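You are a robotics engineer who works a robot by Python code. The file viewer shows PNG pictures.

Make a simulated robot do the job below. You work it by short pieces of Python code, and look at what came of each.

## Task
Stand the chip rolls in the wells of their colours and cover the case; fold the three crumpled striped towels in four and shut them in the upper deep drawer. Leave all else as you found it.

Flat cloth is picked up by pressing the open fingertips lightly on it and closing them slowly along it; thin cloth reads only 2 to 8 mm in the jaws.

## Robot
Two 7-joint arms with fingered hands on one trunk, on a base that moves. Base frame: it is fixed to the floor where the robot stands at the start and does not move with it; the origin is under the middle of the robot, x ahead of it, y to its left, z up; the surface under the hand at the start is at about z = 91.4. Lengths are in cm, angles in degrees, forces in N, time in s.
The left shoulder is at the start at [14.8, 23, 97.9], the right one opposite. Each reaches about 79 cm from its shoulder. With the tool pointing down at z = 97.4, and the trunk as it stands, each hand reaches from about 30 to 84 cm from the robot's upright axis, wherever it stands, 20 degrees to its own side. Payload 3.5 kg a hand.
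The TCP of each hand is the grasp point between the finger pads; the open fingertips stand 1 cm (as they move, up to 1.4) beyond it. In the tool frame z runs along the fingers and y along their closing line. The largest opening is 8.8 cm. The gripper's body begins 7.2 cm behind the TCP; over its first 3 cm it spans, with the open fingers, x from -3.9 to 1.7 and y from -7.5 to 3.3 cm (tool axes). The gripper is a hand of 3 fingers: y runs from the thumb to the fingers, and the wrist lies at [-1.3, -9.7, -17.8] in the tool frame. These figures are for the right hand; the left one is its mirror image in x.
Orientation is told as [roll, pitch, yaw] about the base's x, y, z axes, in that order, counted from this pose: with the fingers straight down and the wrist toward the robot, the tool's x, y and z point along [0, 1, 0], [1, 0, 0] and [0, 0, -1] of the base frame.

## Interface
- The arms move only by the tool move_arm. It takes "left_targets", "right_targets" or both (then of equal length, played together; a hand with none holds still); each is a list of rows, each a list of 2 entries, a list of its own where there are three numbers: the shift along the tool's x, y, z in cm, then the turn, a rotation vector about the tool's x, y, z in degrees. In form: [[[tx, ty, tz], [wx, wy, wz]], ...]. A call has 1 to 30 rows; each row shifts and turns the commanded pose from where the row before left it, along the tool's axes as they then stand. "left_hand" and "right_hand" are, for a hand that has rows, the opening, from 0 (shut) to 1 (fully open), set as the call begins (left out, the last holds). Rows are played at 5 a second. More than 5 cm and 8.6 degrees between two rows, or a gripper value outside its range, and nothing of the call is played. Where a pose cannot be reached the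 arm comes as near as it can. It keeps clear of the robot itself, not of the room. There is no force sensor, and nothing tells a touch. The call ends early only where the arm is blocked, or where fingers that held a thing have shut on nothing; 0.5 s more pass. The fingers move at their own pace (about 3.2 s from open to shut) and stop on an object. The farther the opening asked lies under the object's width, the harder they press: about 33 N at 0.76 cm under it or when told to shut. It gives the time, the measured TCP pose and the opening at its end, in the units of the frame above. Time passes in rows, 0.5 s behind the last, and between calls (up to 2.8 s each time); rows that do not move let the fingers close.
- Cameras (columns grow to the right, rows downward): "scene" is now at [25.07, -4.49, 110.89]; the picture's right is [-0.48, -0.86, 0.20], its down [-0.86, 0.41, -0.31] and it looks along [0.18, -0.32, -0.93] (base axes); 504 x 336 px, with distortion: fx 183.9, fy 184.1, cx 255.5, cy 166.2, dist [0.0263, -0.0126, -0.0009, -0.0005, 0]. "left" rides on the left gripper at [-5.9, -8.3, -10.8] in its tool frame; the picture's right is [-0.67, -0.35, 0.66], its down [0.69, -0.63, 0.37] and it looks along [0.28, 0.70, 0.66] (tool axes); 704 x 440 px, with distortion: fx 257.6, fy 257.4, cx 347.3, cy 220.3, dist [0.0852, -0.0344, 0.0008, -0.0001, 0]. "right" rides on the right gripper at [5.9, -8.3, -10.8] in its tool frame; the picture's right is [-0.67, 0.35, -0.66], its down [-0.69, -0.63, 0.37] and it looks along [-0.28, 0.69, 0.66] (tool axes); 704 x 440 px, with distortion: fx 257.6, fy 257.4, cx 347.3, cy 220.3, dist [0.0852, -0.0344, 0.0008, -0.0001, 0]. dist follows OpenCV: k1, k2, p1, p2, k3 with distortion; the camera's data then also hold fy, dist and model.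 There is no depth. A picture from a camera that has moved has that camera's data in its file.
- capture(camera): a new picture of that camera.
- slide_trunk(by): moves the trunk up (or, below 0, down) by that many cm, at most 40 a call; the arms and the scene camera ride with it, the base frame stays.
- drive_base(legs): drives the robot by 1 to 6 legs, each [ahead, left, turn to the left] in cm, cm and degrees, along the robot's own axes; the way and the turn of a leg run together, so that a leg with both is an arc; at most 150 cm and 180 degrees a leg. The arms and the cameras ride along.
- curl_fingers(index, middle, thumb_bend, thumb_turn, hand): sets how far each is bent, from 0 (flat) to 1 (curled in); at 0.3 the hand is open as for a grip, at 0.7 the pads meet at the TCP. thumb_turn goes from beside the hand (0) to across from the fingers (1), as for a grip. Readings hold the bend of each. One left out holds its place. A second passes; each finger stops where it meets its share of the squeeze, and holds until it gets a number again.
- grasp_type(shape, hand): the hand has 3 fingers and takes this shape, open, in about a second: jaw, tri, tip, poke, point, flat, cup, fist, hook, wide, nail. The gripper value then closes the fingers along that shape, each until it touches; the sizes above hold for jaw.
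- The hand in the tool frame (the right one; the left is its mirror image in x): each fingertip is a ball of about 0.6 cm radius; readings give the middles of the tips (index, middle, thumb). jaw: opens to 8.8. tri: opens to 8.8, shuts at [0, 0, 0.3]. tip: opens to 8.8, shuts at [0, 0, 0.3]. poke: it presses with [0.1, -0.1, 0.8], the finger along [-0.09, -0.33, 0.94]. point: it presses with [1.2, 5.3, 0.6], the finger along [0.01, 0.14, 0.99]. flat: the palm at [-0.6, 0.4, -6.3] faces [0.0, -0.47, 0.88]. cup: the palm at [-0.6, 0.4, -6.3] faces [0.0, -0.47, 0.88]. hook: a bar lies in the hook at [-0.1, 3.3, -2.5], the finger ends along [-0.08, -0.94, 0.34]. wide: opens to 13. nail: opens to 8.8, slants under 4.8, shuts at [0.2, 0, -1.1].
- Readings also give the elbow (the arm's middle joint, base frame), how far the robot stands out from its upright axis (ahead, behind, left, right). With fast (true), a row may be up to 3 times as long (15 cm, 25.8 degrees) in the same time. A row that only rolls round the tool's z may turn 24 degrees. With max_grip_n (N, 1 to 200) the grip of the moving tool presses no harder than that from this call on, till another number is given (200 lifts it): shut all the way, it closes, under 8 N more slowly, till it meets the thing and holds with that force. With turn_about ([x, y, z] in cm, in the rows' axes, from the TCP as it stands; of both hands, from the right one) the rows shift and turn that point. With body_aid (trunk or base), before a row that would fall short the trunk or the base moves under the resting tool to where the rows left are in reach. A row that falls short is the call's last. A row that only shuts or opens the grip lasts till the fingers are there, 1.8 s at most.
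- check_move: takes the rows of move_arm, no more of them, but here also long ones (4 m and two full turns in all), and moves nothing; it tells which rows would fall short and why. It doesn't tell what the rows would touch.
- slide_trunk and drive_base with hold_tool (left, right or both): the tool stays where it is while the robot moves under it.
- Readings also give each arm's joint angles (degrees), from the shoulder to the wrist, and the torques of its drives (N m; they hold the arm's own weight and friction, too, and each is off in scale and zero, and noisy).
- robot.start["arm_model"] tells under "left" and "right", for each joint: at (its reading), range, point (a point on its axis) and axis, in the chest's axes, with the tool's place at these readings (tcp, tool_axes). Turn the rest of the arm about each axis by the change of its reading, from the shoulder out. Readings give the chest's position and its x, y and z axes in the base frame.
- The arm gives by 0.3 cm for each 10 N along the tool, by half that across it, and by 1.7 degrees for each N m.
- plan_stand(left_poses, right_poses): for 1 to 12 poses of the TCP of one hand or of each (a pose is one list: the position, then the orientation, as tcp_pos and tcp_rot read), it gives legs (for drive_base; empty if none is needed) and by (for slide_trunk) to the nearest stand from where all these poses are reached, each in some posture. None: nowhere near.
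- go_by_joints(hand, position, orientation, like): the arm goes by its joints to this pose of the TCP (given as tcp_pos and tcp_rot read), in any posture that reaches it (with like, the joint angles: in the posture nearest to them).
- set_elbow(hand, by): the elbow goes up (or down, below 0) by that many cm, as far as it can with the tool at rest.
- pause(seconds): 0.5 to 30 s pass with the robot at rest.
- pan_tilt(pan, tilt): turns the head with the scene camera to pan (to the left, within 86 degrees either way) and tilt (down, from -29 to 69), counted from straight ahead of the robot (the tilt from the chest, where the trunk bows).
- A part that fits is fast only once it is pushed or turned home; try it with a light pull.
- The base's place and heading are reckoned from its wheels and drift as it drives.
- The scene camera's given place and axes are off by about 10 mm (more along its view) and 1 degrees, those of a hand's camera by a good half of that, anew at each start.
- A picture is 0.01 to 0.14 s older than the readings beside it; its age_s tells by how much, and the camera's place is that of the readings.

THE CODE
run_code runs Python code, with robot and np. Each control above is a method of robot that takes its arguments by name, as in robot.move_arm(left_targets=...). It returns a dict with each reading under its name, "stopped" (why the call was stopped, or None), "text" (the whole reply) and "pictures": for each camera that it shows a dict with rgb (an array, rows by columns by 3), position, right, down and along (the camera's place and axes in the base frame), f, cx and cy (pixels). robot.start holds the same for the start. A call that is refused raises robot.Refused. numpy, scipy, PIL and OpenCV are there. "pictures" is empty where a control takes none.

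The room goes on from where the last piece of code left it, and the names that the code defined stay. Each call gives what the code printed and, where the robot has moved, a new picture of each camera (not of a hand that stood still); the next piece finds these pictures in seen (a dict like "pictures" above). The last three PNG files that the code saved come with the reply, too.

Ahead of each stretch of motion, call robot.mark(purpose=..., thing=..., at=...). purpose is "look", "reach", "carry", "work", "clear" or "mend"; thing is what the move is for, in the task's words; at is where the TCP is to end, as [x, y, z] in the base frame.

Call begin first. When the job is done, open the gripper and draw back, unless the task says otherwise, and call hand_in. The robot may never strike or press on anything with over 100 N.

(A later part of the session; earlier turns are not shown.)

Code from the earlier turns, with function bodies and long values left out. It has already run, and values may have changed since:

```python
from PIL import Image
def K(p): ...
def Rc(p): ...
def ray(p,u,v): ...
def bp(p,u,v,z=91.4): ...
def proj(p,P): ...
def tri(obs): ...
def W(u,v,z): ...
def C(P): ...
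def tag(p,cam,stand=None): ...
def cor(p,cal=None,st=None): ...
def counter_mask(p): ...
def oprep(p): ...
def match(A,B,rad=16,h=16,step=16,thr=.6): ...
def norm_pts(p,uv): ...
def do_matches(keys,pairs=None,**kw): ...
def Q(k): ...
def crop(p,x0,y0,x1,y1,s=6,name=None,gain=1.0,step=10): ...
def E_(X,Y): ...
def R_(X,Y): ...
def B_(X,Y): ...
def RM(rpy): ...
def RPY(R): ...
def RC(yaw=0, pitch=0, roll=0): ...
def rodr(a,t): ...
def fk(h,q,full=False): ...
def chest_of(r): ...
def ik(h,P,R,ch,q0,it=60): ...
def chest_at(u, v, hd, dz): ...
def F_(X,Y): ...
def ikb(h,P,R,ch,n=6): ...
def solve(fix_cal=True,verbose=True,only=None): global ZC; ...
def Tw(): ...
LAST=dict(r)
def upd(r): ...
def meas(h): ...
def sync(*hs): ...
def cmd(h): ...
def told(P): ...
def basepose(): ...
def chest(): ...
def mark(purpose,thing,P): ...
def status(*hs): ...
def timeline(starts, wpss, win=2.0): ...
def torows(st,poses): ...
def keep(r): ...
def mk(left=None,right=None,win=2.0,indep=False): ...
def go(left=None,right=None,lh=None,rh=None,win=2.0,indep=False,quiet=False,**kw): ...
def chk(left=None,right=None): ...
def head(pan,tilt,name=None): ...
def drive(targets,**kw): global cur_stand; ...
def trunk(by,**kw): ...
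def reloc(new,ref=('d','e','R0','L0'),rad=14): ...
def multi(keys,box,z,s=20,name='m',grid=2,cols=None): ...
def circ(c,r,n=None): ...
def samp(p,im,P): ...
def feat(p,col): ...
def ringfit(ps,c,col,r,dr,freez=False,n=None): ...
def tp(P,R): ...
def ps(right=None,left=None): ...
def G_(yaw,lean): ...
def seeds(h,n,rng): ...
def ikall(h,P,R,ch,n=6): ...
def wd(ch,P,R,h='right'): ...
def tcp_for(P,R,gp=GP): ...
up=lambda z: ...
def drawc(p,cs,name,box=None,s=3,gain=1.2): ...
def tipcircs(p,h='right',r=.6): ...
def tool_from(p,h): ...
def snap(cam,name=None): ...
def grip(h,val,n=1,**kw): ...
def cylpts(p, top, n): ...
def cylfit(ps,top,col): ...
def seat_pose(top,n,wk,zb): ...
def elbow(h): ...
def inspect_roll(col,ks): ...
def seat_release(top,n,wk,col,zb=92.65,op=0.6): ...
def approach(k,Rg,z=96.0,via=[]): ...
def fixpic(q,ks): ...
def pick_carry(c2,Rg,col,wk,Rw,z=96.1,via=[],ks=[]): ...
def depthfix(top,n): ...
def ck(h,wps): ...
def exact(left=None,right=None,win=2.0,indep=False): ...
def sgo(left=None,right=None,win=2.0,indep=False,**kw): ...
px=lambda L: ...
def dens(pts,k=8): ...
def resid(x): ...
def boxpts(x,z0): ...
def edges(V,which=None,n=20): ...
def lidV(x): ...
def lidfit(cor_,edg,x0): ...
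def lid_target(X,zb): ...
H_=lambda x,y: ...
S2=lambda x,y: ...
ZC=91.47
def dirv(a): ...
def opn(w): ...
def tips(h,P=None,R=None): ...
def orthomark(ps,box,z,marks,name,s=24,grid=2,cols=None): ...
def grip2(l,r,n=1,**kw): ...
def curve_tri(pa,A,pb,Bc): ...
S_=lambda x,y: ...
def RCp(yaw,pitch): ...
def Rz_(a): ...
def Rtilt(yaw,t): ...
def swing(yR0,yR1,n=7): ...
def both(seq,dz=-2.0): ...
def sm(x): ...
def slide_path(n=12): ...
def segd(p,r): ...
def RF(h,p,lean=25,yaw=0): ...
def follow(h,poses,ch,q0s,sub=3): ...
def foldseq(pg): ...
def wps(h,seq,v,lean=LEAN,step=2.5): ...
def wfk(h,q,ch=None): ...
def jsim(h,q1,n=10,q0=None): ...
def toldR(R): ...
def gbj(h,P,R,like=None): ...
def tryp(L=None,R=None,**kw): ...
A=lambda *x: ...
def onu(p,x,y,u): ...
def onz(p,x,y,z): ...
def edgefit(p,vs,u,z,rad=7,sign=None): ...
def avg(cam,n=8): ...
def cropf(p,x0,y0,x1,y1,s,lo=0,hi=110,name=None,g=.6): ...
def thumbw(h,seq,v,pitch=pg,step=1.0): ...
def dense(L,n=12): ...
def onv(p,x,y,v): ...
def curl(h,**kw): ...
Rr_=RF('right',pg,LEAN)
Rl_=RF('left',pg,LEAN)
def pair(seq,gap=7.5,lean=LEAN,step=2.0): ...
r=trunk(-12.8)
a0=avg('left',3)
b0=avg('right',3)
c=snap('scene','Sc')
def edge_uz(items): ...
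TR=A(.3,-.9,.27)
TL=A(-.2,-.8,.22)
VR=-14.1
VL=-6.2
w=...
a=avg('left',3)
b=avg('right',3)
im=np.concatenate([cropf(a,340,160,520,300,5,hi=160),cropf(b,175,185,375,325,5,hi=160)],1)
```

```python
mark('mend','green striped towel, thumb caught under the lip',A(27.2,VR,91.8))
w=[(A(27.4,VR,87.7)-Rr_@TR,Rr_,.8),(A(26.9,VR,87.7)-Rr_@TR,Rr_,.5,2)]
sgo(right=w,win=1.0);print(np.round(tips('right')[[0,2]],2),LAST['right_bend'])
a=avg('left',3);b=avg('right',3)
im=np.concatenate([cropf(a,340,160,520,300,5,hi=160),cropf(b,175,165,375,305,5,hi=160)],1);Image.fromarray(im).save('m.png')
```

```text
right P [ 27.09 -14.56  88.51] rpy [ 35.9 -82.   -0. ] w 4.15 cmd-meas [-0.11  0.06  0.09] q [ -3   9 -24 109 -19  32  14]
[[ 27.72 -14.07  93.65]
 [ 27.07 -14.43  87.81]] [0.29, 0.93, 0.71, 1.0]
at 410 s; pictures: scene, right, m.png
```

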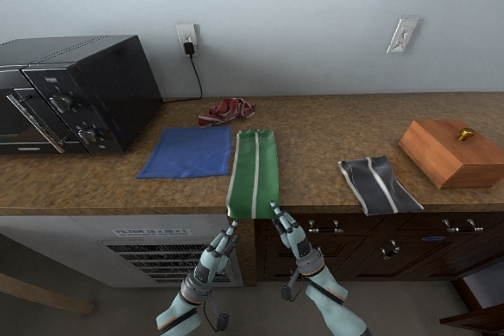

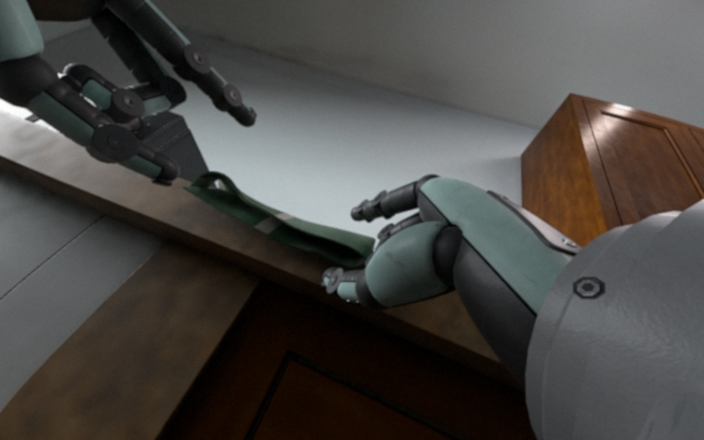

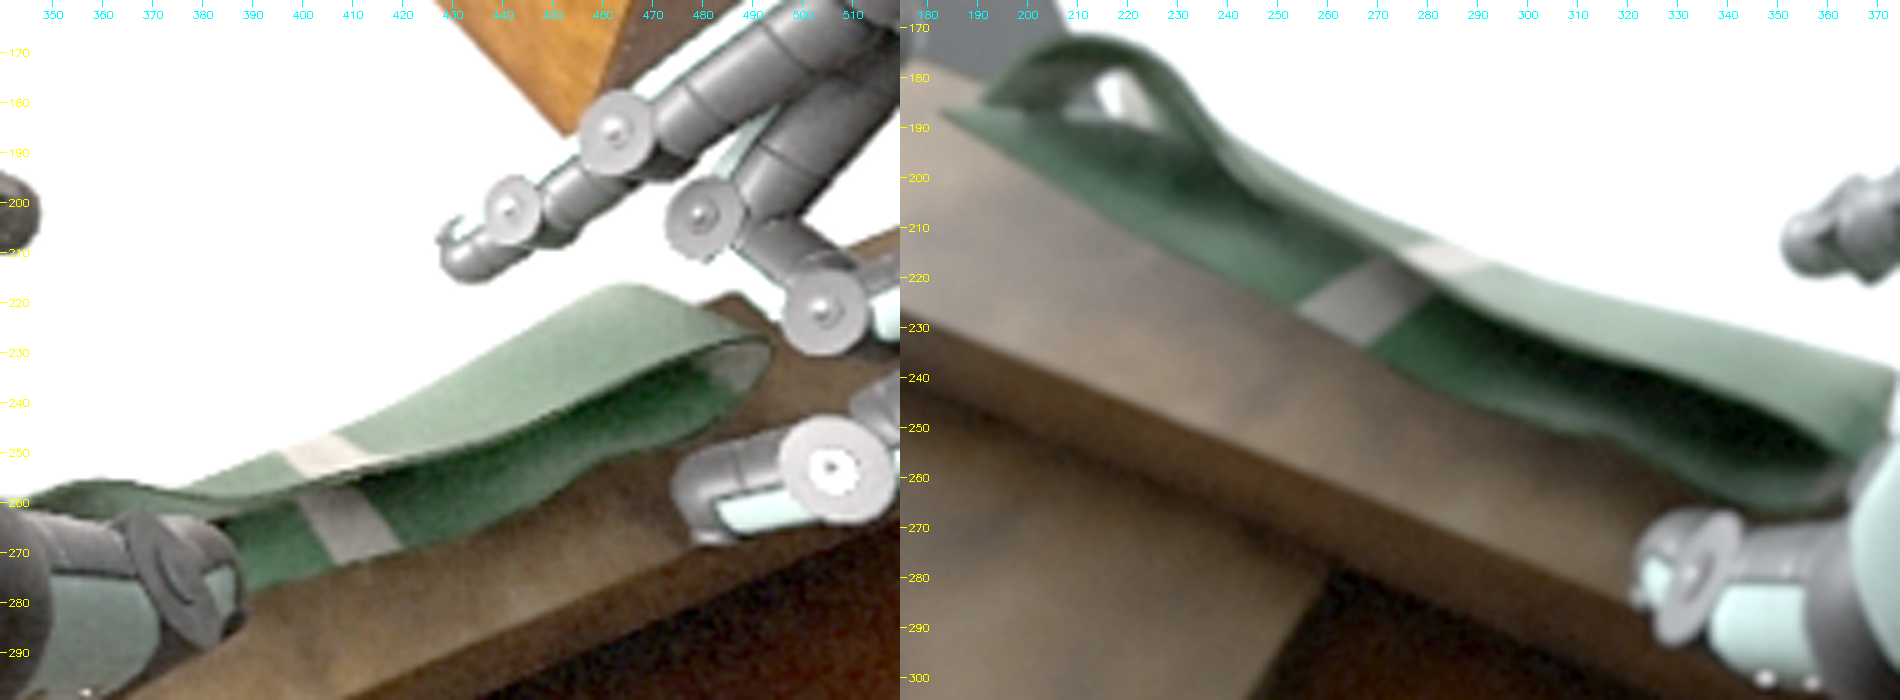

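```python
mark('reach','green striped towel, overhanging end',A(27.2,VR,91.8))
w=[(A(27.05,VR,88.2)-Rr_@TR,Rr_,.5),(A(27.15,VR,89.0)-Rr_@TR,Rr_,.5),(A(26.95,VR,90.9)-Rr_@TR,Rr_,.6)]
sgo(right=w,win=1.0);print(np.round(tips('right')[[0,2]],2),LAST['right_bend'])
a=avg('left',3);b=avg('right',3)
im=np.concatenate([cropf(a,340,160,520,300,5,hi=160),cropf(b,145,175,375,315,5,hi=160)],1);Image.fromarray(im).save('m.png')
```

```text
right P [ 27.12 -14.55  91.67] rpy [ 36. -82.  -0.] w 4.12 cmd-meas [-0.08  0.04  0.13] q [ -2  10 -25 115 -17  24  17]
[[ 27.75 -14.06  96.81]
 [ 27.24 -14.43  91.17]] [0.29, 0.93, 0.71, 1.0]
at 412 s; pictures: scene, right
```

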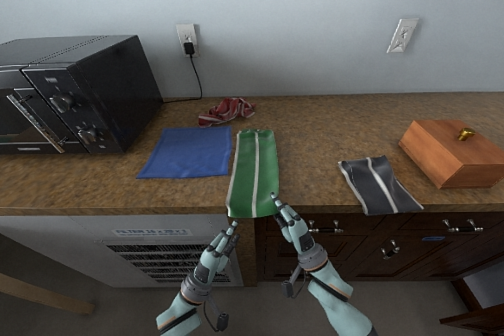

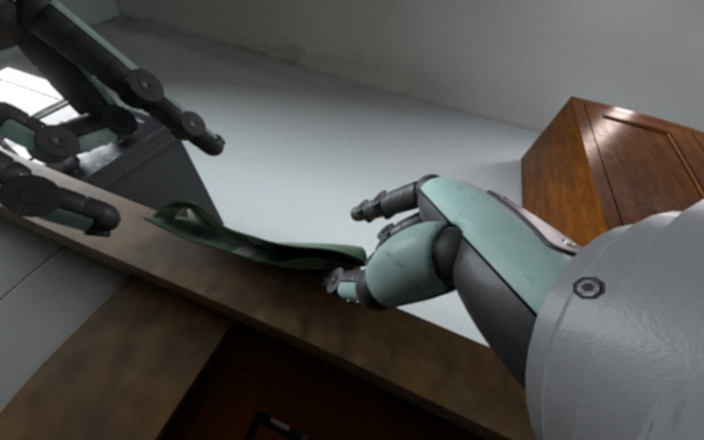

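```python
Image.fromarray(im).save('m1.png');c=snap('scene','Sc');crop(c,205,180,295,240,s=11,gain=1.5,name='m3')
```

```text
at 412 s; pictures: m3.png
```

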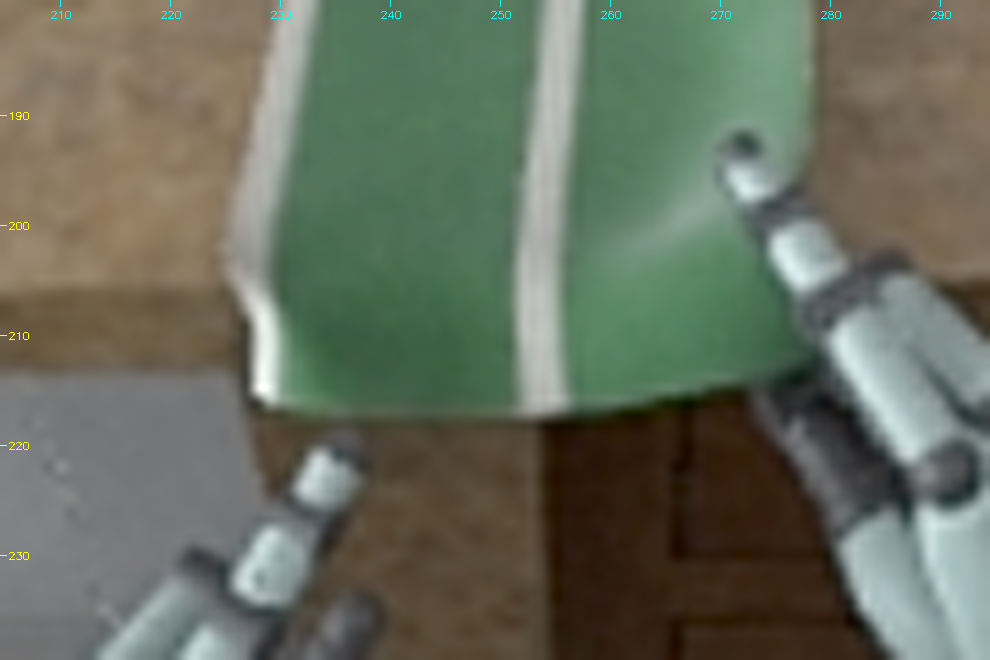

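```python
cropf(a,340,170,520,300,8,hi=160,name='k1');cropf(b,135,185,375,315,6,hi=160,name='k2')
print([onu(b,143,217,u) for u in(25.5,26,26.5,27)])
```

```text
[array([25.5 , -3.52, 89.52]), array([26.  , -3.01, 89.7 ]), array([26.5 , -2.5 , 89.89]), array([27.  , -2.  , 90.07])]
at 412 s; pictures: k1.png, k2.png
```

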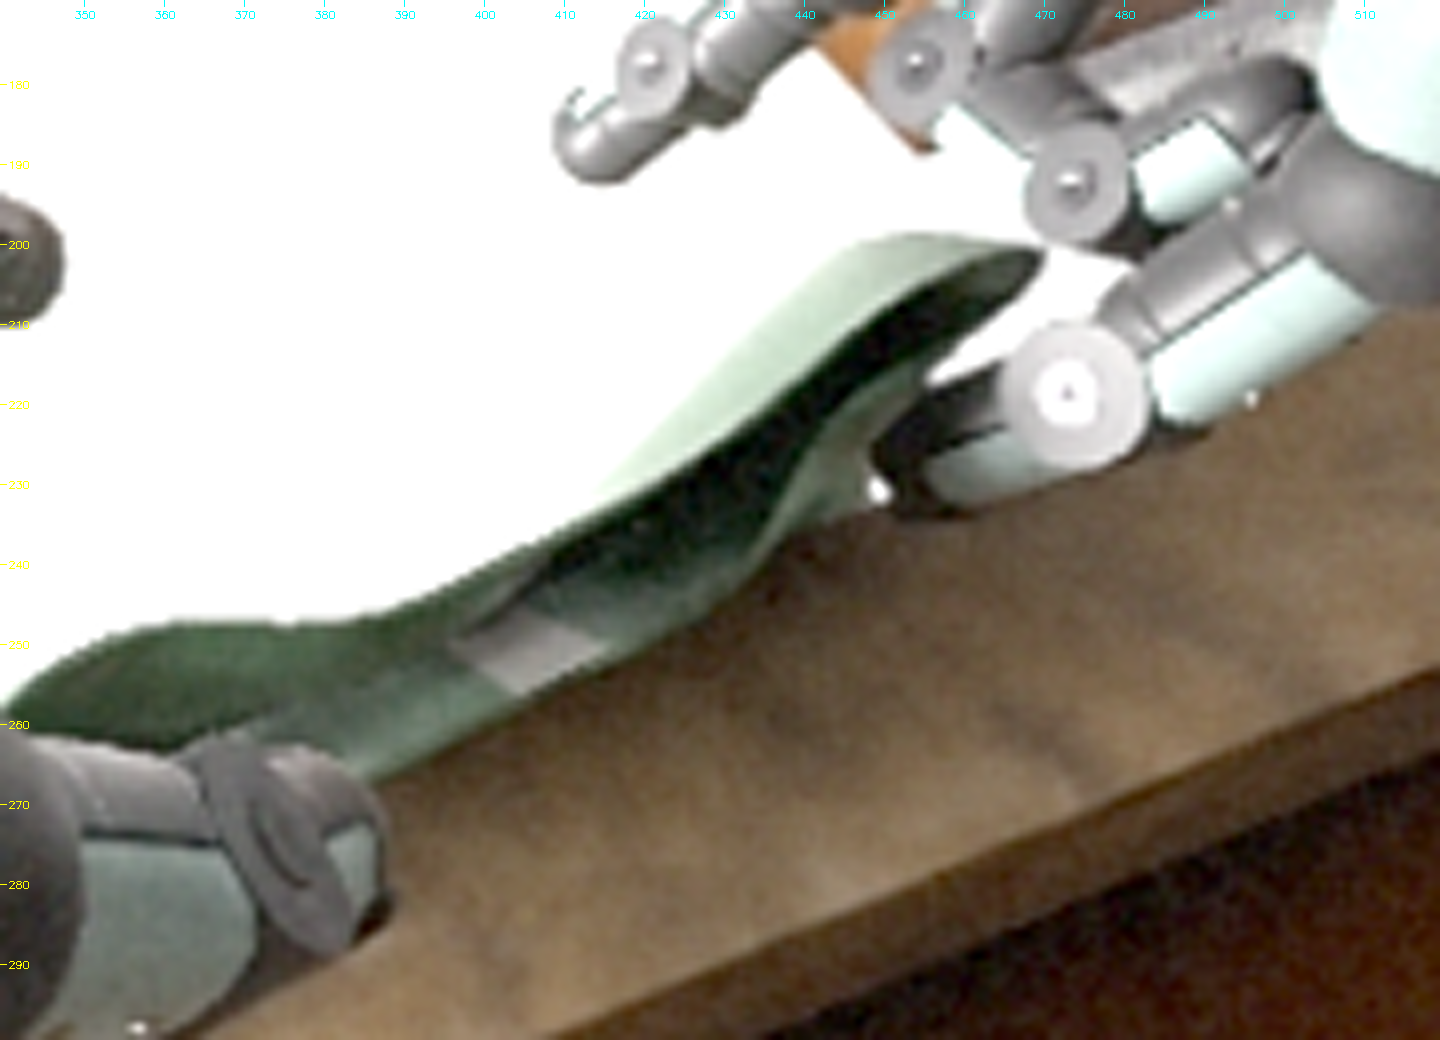

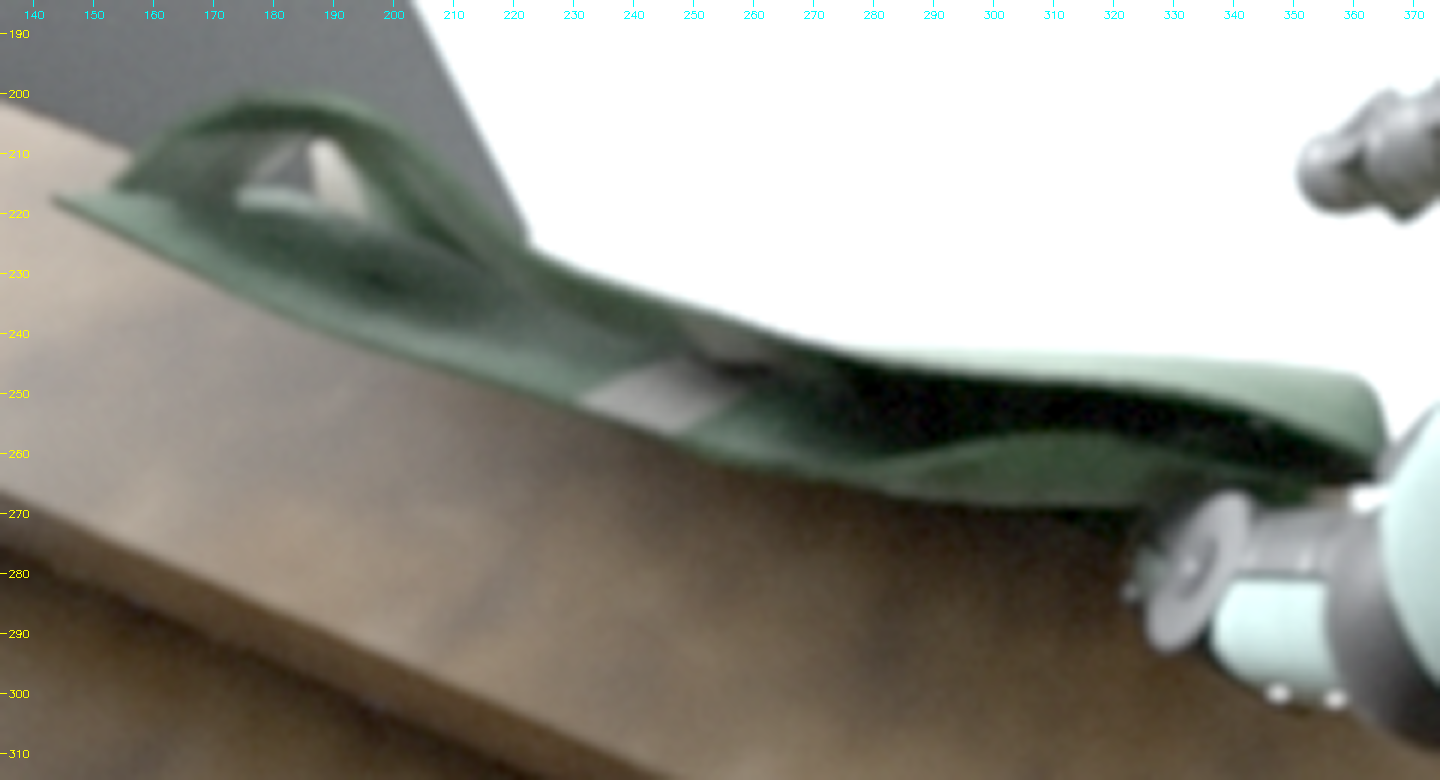

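```python
print('low stripe',tri([(a,410,253),(b,239,254)]),'top stripe',tri([(a,402,237),(b,254,238.5),(c,253.8,217)]))
hemA=[(415,251),(430,243),(436,235),(441,225),(450,216),(460,211),(468,204)]
for x in[(262,263),(280,262),(295,259),(310,256),(325,258),(340,262),(355,265)]:
    best=min((tri([(a,*y),(b,*x)]) for y in dense(hemA)),key=lambda t:t[1][0]);print(x,np.round(best[0],1),round(best[1][0],2))
T=tips('right')[2];print(T,proj(a,T),proj(b,T),tri([(a,456,225),(b,332,276)]))
```

```text
low stripe (array([25.81, -9.33, 89.71]), [0.030980144451244817, 0.030980144451231366]) top stripe (array([25.41, -9.54, 90.8 ]), [0.2555398361482469, 0.17744233173870225, 0.14800512096890833])
(262, 263) [ 27.  -10.2  90.2] 0.07
(280, 262) [ 26.  -11.5  90.2] 0.01
(295, 259) [ 25.8 -12.2  90.6] 0.0
(310, 256) [ 25.6 -13.   91. ] 0.01
(325, 258) [ 26.  -13.7  91.4] 0.0
(340, 262) [ 26.1 -14.6  91.6] 0.0
(355, 265) [ 26.3 -15.4  91.9] 0.0
[ 27.3  -14.57  91.  ] [[457.91 226.6 ]] [[335.11 279.4 ]] (array([ 27.02, -14.35,  91.03]), [0.023826113908585758, 0.023826113908575766])
at 412 s; pictures: none, as the robot has not moved
```

```python
w=[(A(26.9,VL,88.3)-Rl_@TL,Rl_,1.5),(A(27.3,VL,89.0)-Rl_@TL,Rl_,.6),(A(27.25,VL,91.0)-Rl_@TL,Rl_,.6)]
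sgo(left=w,win=1.0);print(np.round(tips('left')[[0,2]],2),LAST['left_bend'])
a=avg('left',3);b=avg('right',3);c=snap('scene','Sc')
cropf(a,300,170,540,320,6,hi=160,name='k1');cropf(b,135,165,375,315,6,hi=160,name='k2');crop(c,205,180,295,240,s=11,gain=1.5,name='m3')
```

```text
left P [27.26 -5.89 91.7 ] rpy [-36.9 -81.8   0.8] w 4.67 cmd-meas [ 0.04 -0.02  0.1 ] q [  0  14 -26 115  -6  24   8]
[[27.7  -6.46 96.94]
 [27.31 -6.15 90.67]] [0.28, 0.93, 0.68, 1.0]
at 414 s; pictures: scene, left, k1.png, k2.png, m3.png
```

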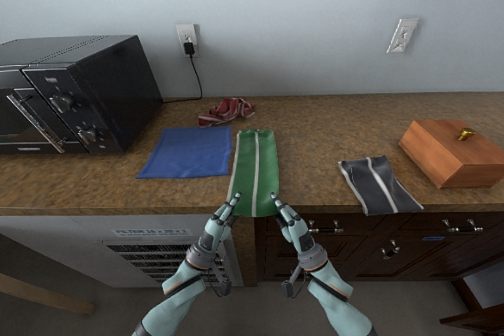

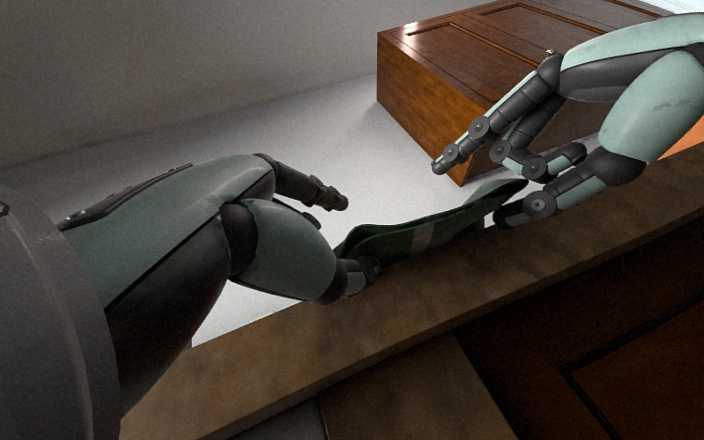

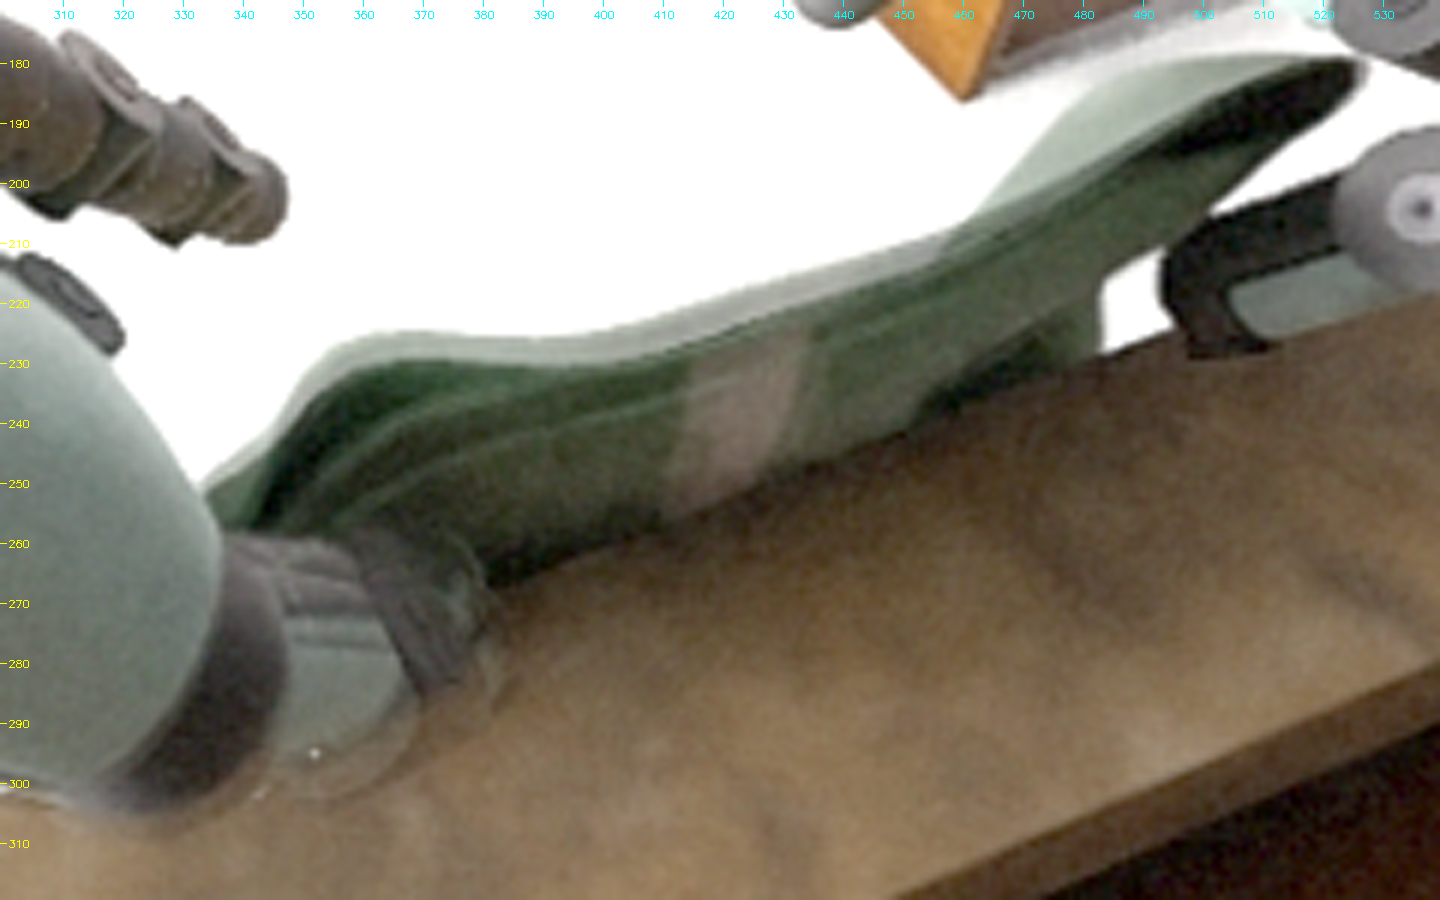

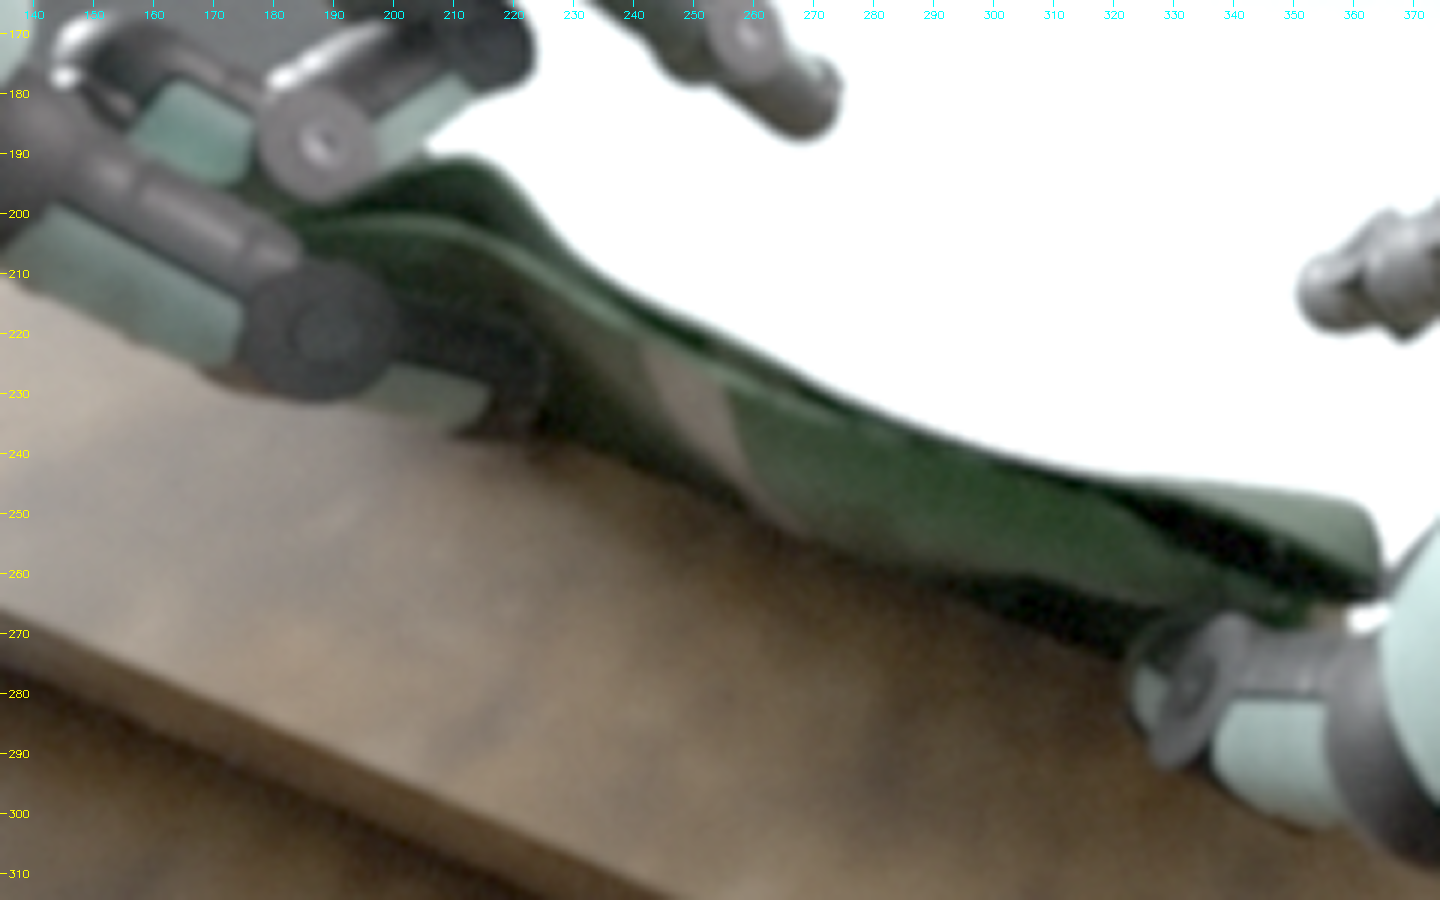

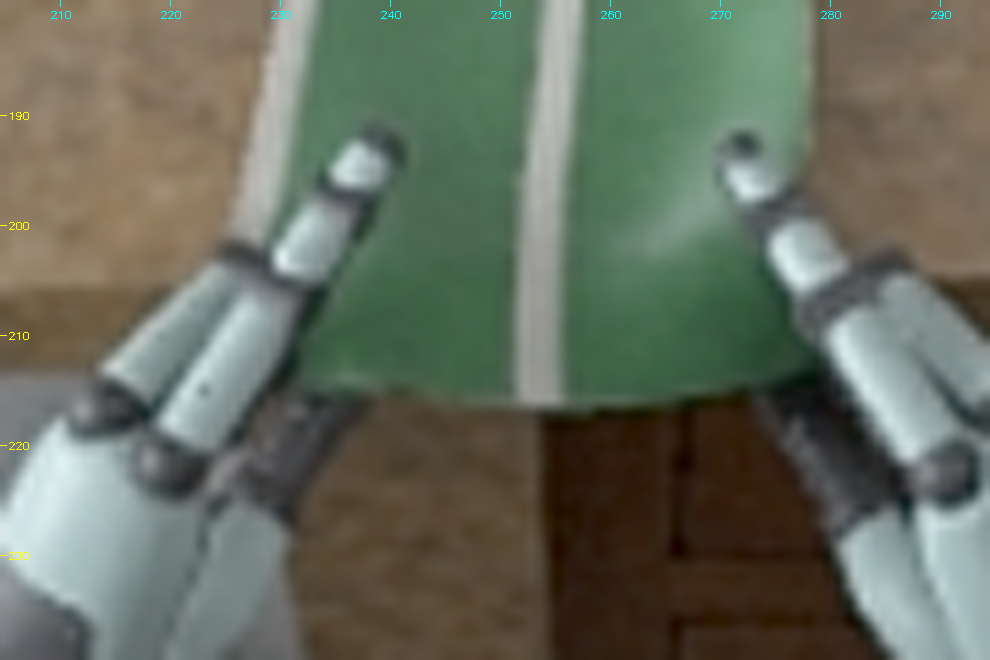

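```python
curl('right',index=0.8);curl('left',index=0.8)
grip2(0,0,max_grip_n=10)
a=avg('left',3);b=avg('right',3);c=snap('scene','Sc')
cropf(a,300,170,540,320,6,hi=160,name='k1');cropf(b,135,165,375,315,6,hi=160,name='k2');crop(c,205,180,295,240,s=11,gain=1.5,name='m3');status()
```

```text
right None [0.51, 0.93, 0.7, 1.0] [[0.69, 2.19, 0.69], [-0.69, -0.26, -3.82], [-0.02, -0.48, 0.22]] 1.38
left None [0.49, 0.93, 0.73, 1.0] [[-0.83, 2.69, 0.55], [0.77, -0.31, -3.99], [-0.24, -0.39, 0.03]] 1.62
left w 0.0 [[0.01, 1.1, 0.36], [0.66, -0.34, -3.89], [-0.13, -0.18, 0.25]]
right w 0.0 [[0.3, 0.57, 0.37], [-0.72, -0.27, -4.65], [0.01, -0.49, 0.44]]
left P [27.25 -5.88 91.47] rpy [-36.47 -81.91   0.44] w 0.0 cmd-meas [ 0.05 -0.03  0.33] q [  0  14 -26 115  -6  24   8]
right P [ 27.15 -14.68  91.5 ] rpy [ 36.95 -82.01  -1.08] w 0.0 cmd-meas [-0.12  0.17  0.3 ] q [ -2  10 -25 115 -17  25  17]
at 419 s; pictures: scene, right, left, k1.png, k2.png, m3.png
```

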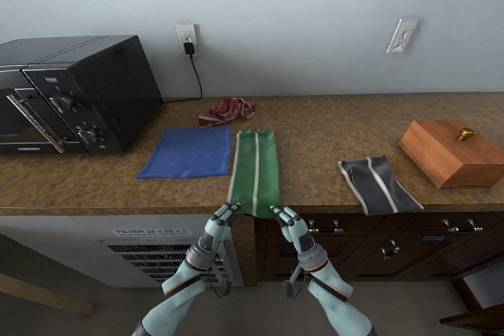

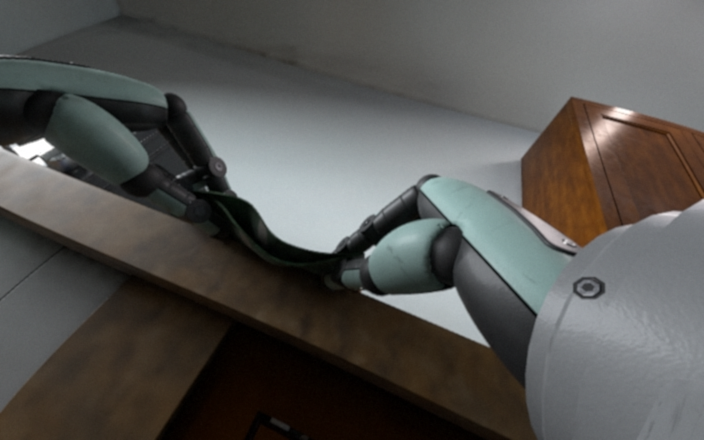

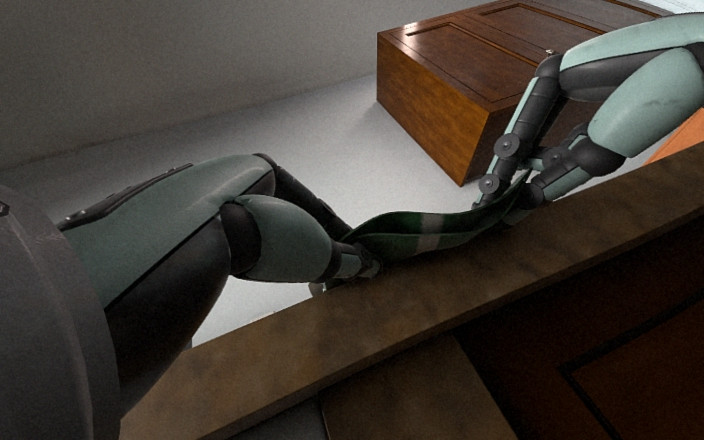

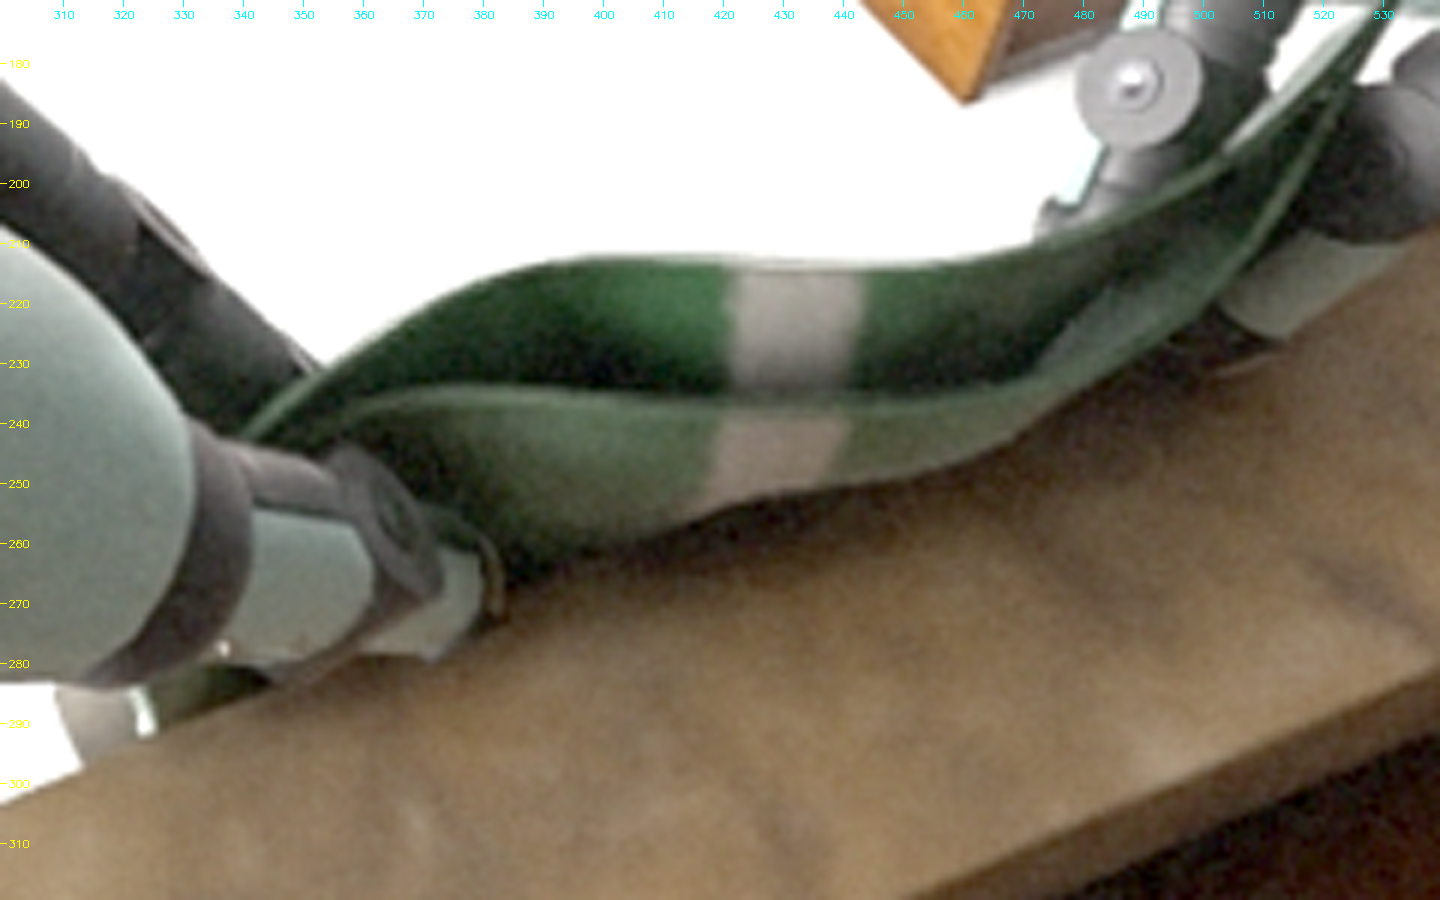

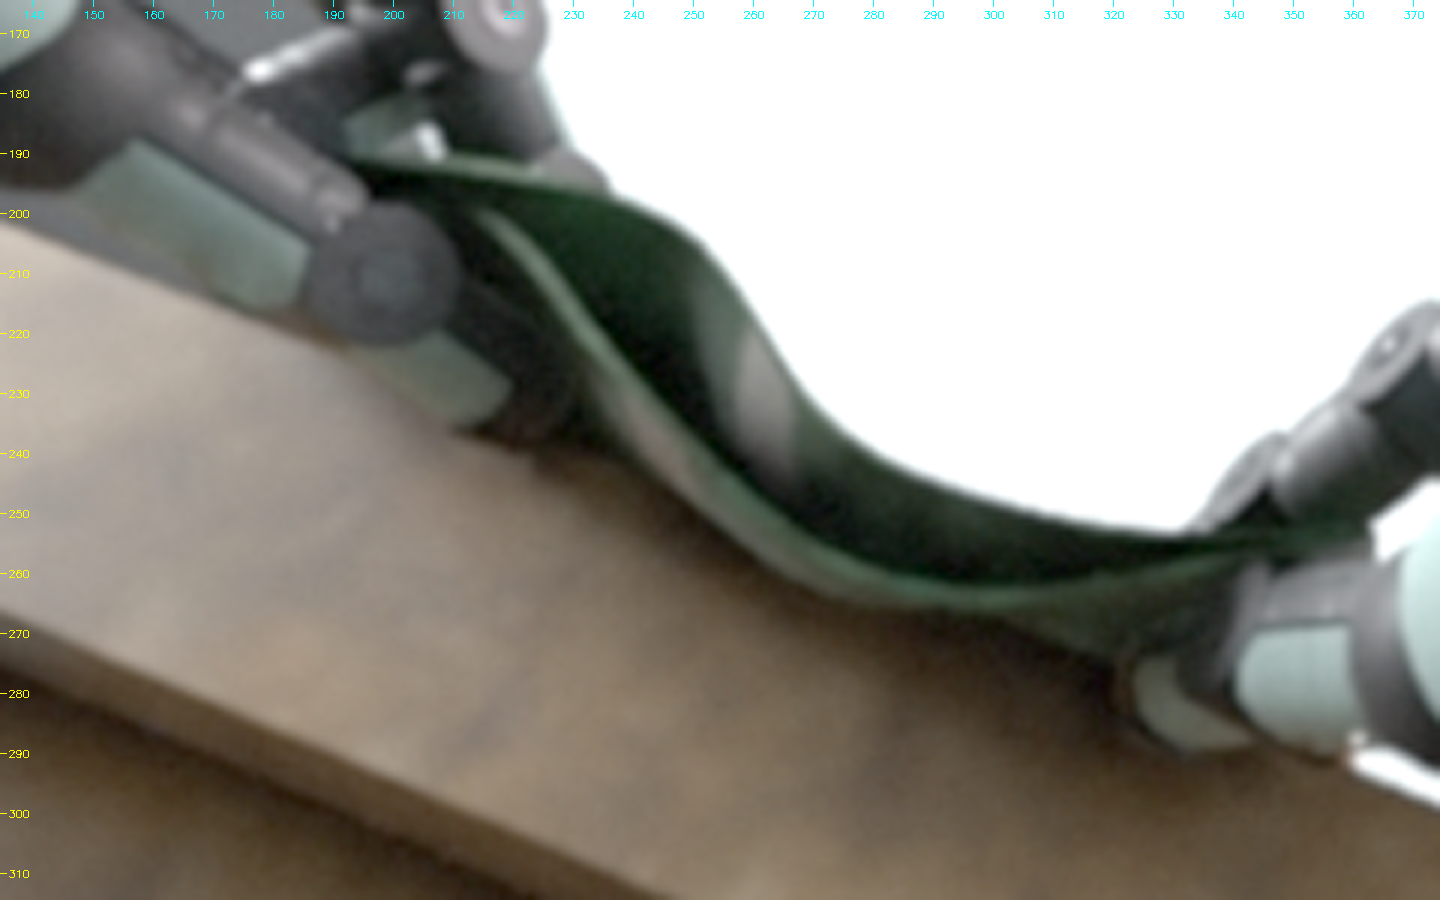

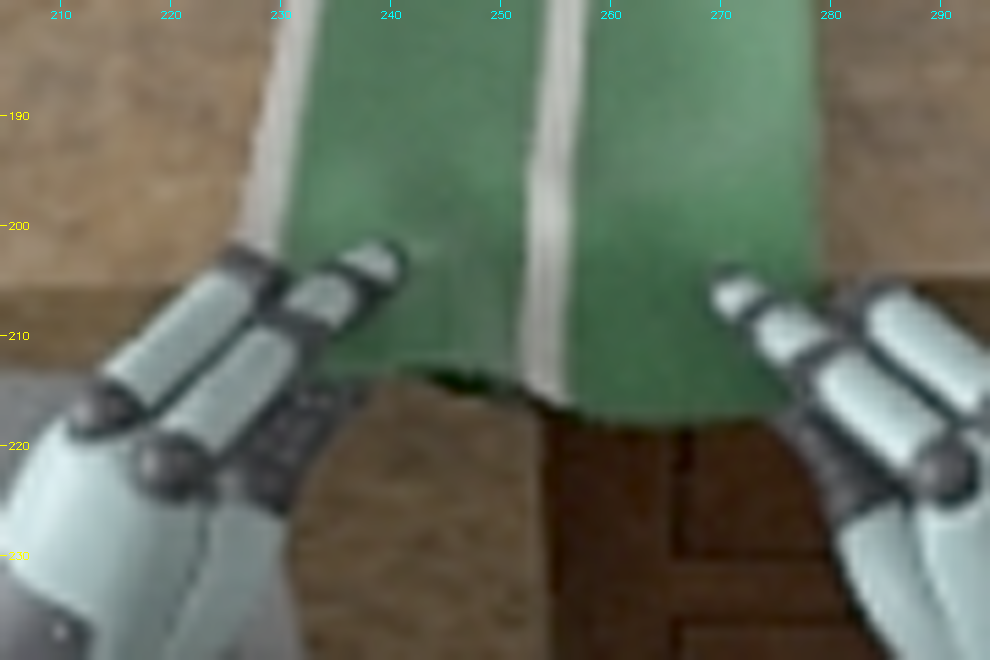

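```python
mark('work','green striped towel, second fold',A(41,-14.5,93.5))
r=trunk(12.8);print(r['stopped']);status()
VL,VR=-6.0,-14.5
up_=[(27.5,107,-55),(27.5,110,-28),(26,112,-6),(23.5,113,7)]
sgo(left=wps('left',up_,VL,step=2.0),right=wps('right',up_,VR,step=2.0))
a=snap('left','Lc');b=snap('right','Rc');c=snap('scene','Sc')
print(LAST['left_fingertips'],LAST['right_fingertips'])
multi([a,b,c],(20,60,-24,4),ZC+.3,s=16,name='m2')
```

```text
trunk [-32.9, 12.6] [-17.63 -10.57 125.42]
None
left P [ 27.43  -5.91 104.41] rpy [-36.6 -82.3   0.6] w 0.0 cmd-meas [0. 0. 0.] q [  0  14 -28 107  -1  27   5]
right P [ 27.1  -14.54 104.37] rpy [ 36.4 -82.   -0.4] w 0.0 cmd-meas [0. 0. 0.] q [ -2  12 -27 107  -6  26   9]
left P [ 23.44  -6.1  113.15] rpy [-35.9   7.2  -0.1] w 0.0 cmd-meas [ 0.06  0.1  -0.15] q [  40   20  -16  132   92 -135  124]
right P [ 23.4  -14.54 113.17] rpy [36.1  6.9  0.2] w 0.0 cmd-meas [ 0.1   0.04 -0.17] q [  40   20  -17  133   91 -134  124]
[[-0.05, 1.03, 0.56], [0.66, -0.19, -4.79], [-0.21, -0.13, 0.25]] [[0.42, 0.64, 0.41], [-0.61, -0.21, -4.88], [-0.14, -0.4, 0.24]]
at 426 s; pictures: scene, right, left, m2.png
```

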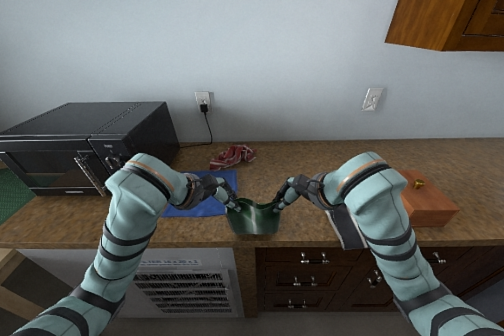

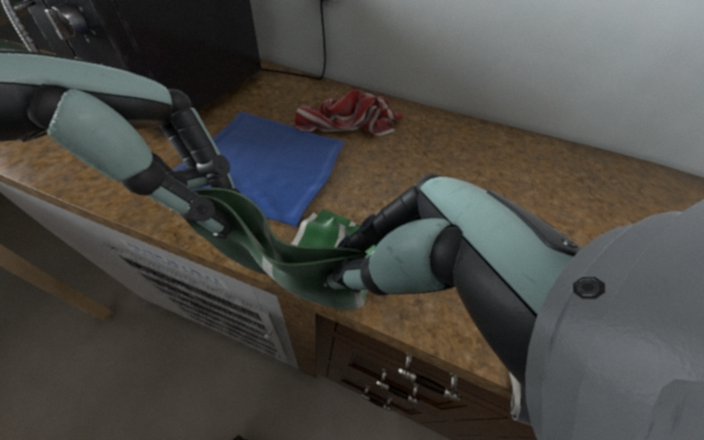

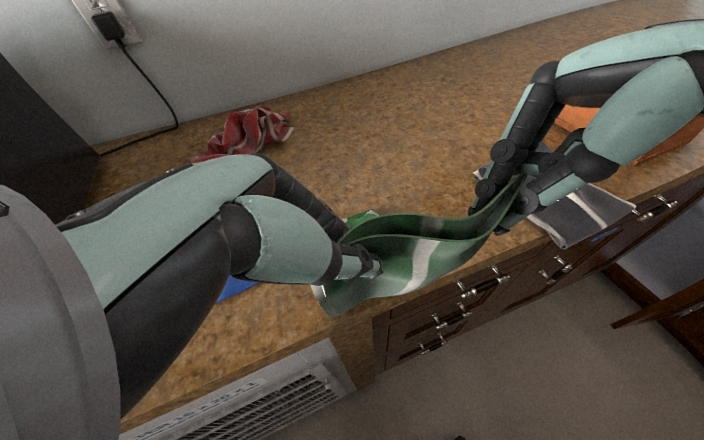

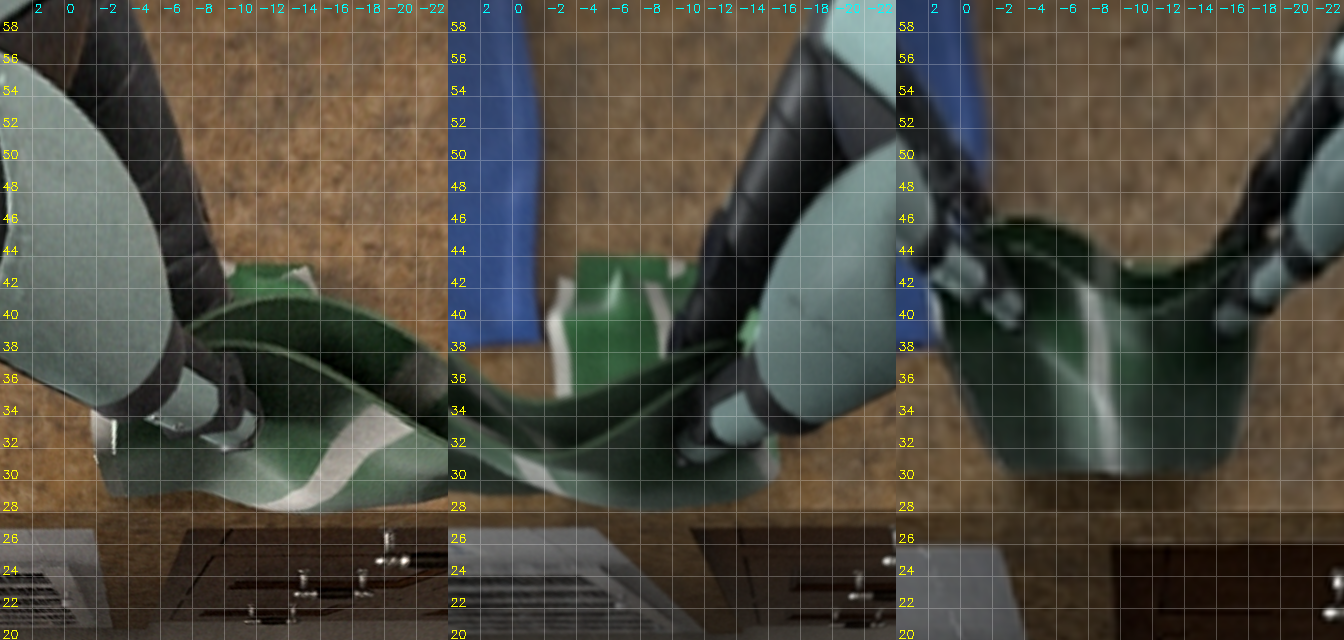

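```python
L,R=pair([(22.5,-10.3,113.1,8,0,1.0),(25,-10.3,109.8,8,-1),(31,-10.3,106.2,4,-2),(36.3,-10.3,101.3,0,-3)],gap=8.5)
sgo(left=L,right=R,quiet=True)
a1=snap('left','Lb');b1=snap('right','Rb');c1=snap('scene','Sb')
L,R=pair([(40.0,-10.3,96.2,3,-3,1.6),(41.0,-10.3,93.6,6,-3,1.0)],gap=8.5)
sgo(left=L,right=R)
a=snap('left','Lc');b=snap('right','Rc');c=snap('scene','Sc')
multi([a,b,c,c1],(20,52,-22,2),ZC+.6,s=16,name='m2');crop(c,200,180,310,270,s=9,gain=1.4,name='m3')
```

```text
left P [41.12 -6.12 93.74] rpy [-36.    6.   -3.2] w 0.0 cmd-meas [ 0.1   0.06 -0.14] q [ 39  14 -18  77  61 -74  56]
right P [ 40.71 -14.47  93.82] rpy [36.3  5.7 -2.7] w 0.0 cmd-meas [ 0.06 -0.08 -0.22] q [ 36  13 -20  82  53 -74  66]
at 432 s; pictures: scene, right, left, m2.png, m3.png
```

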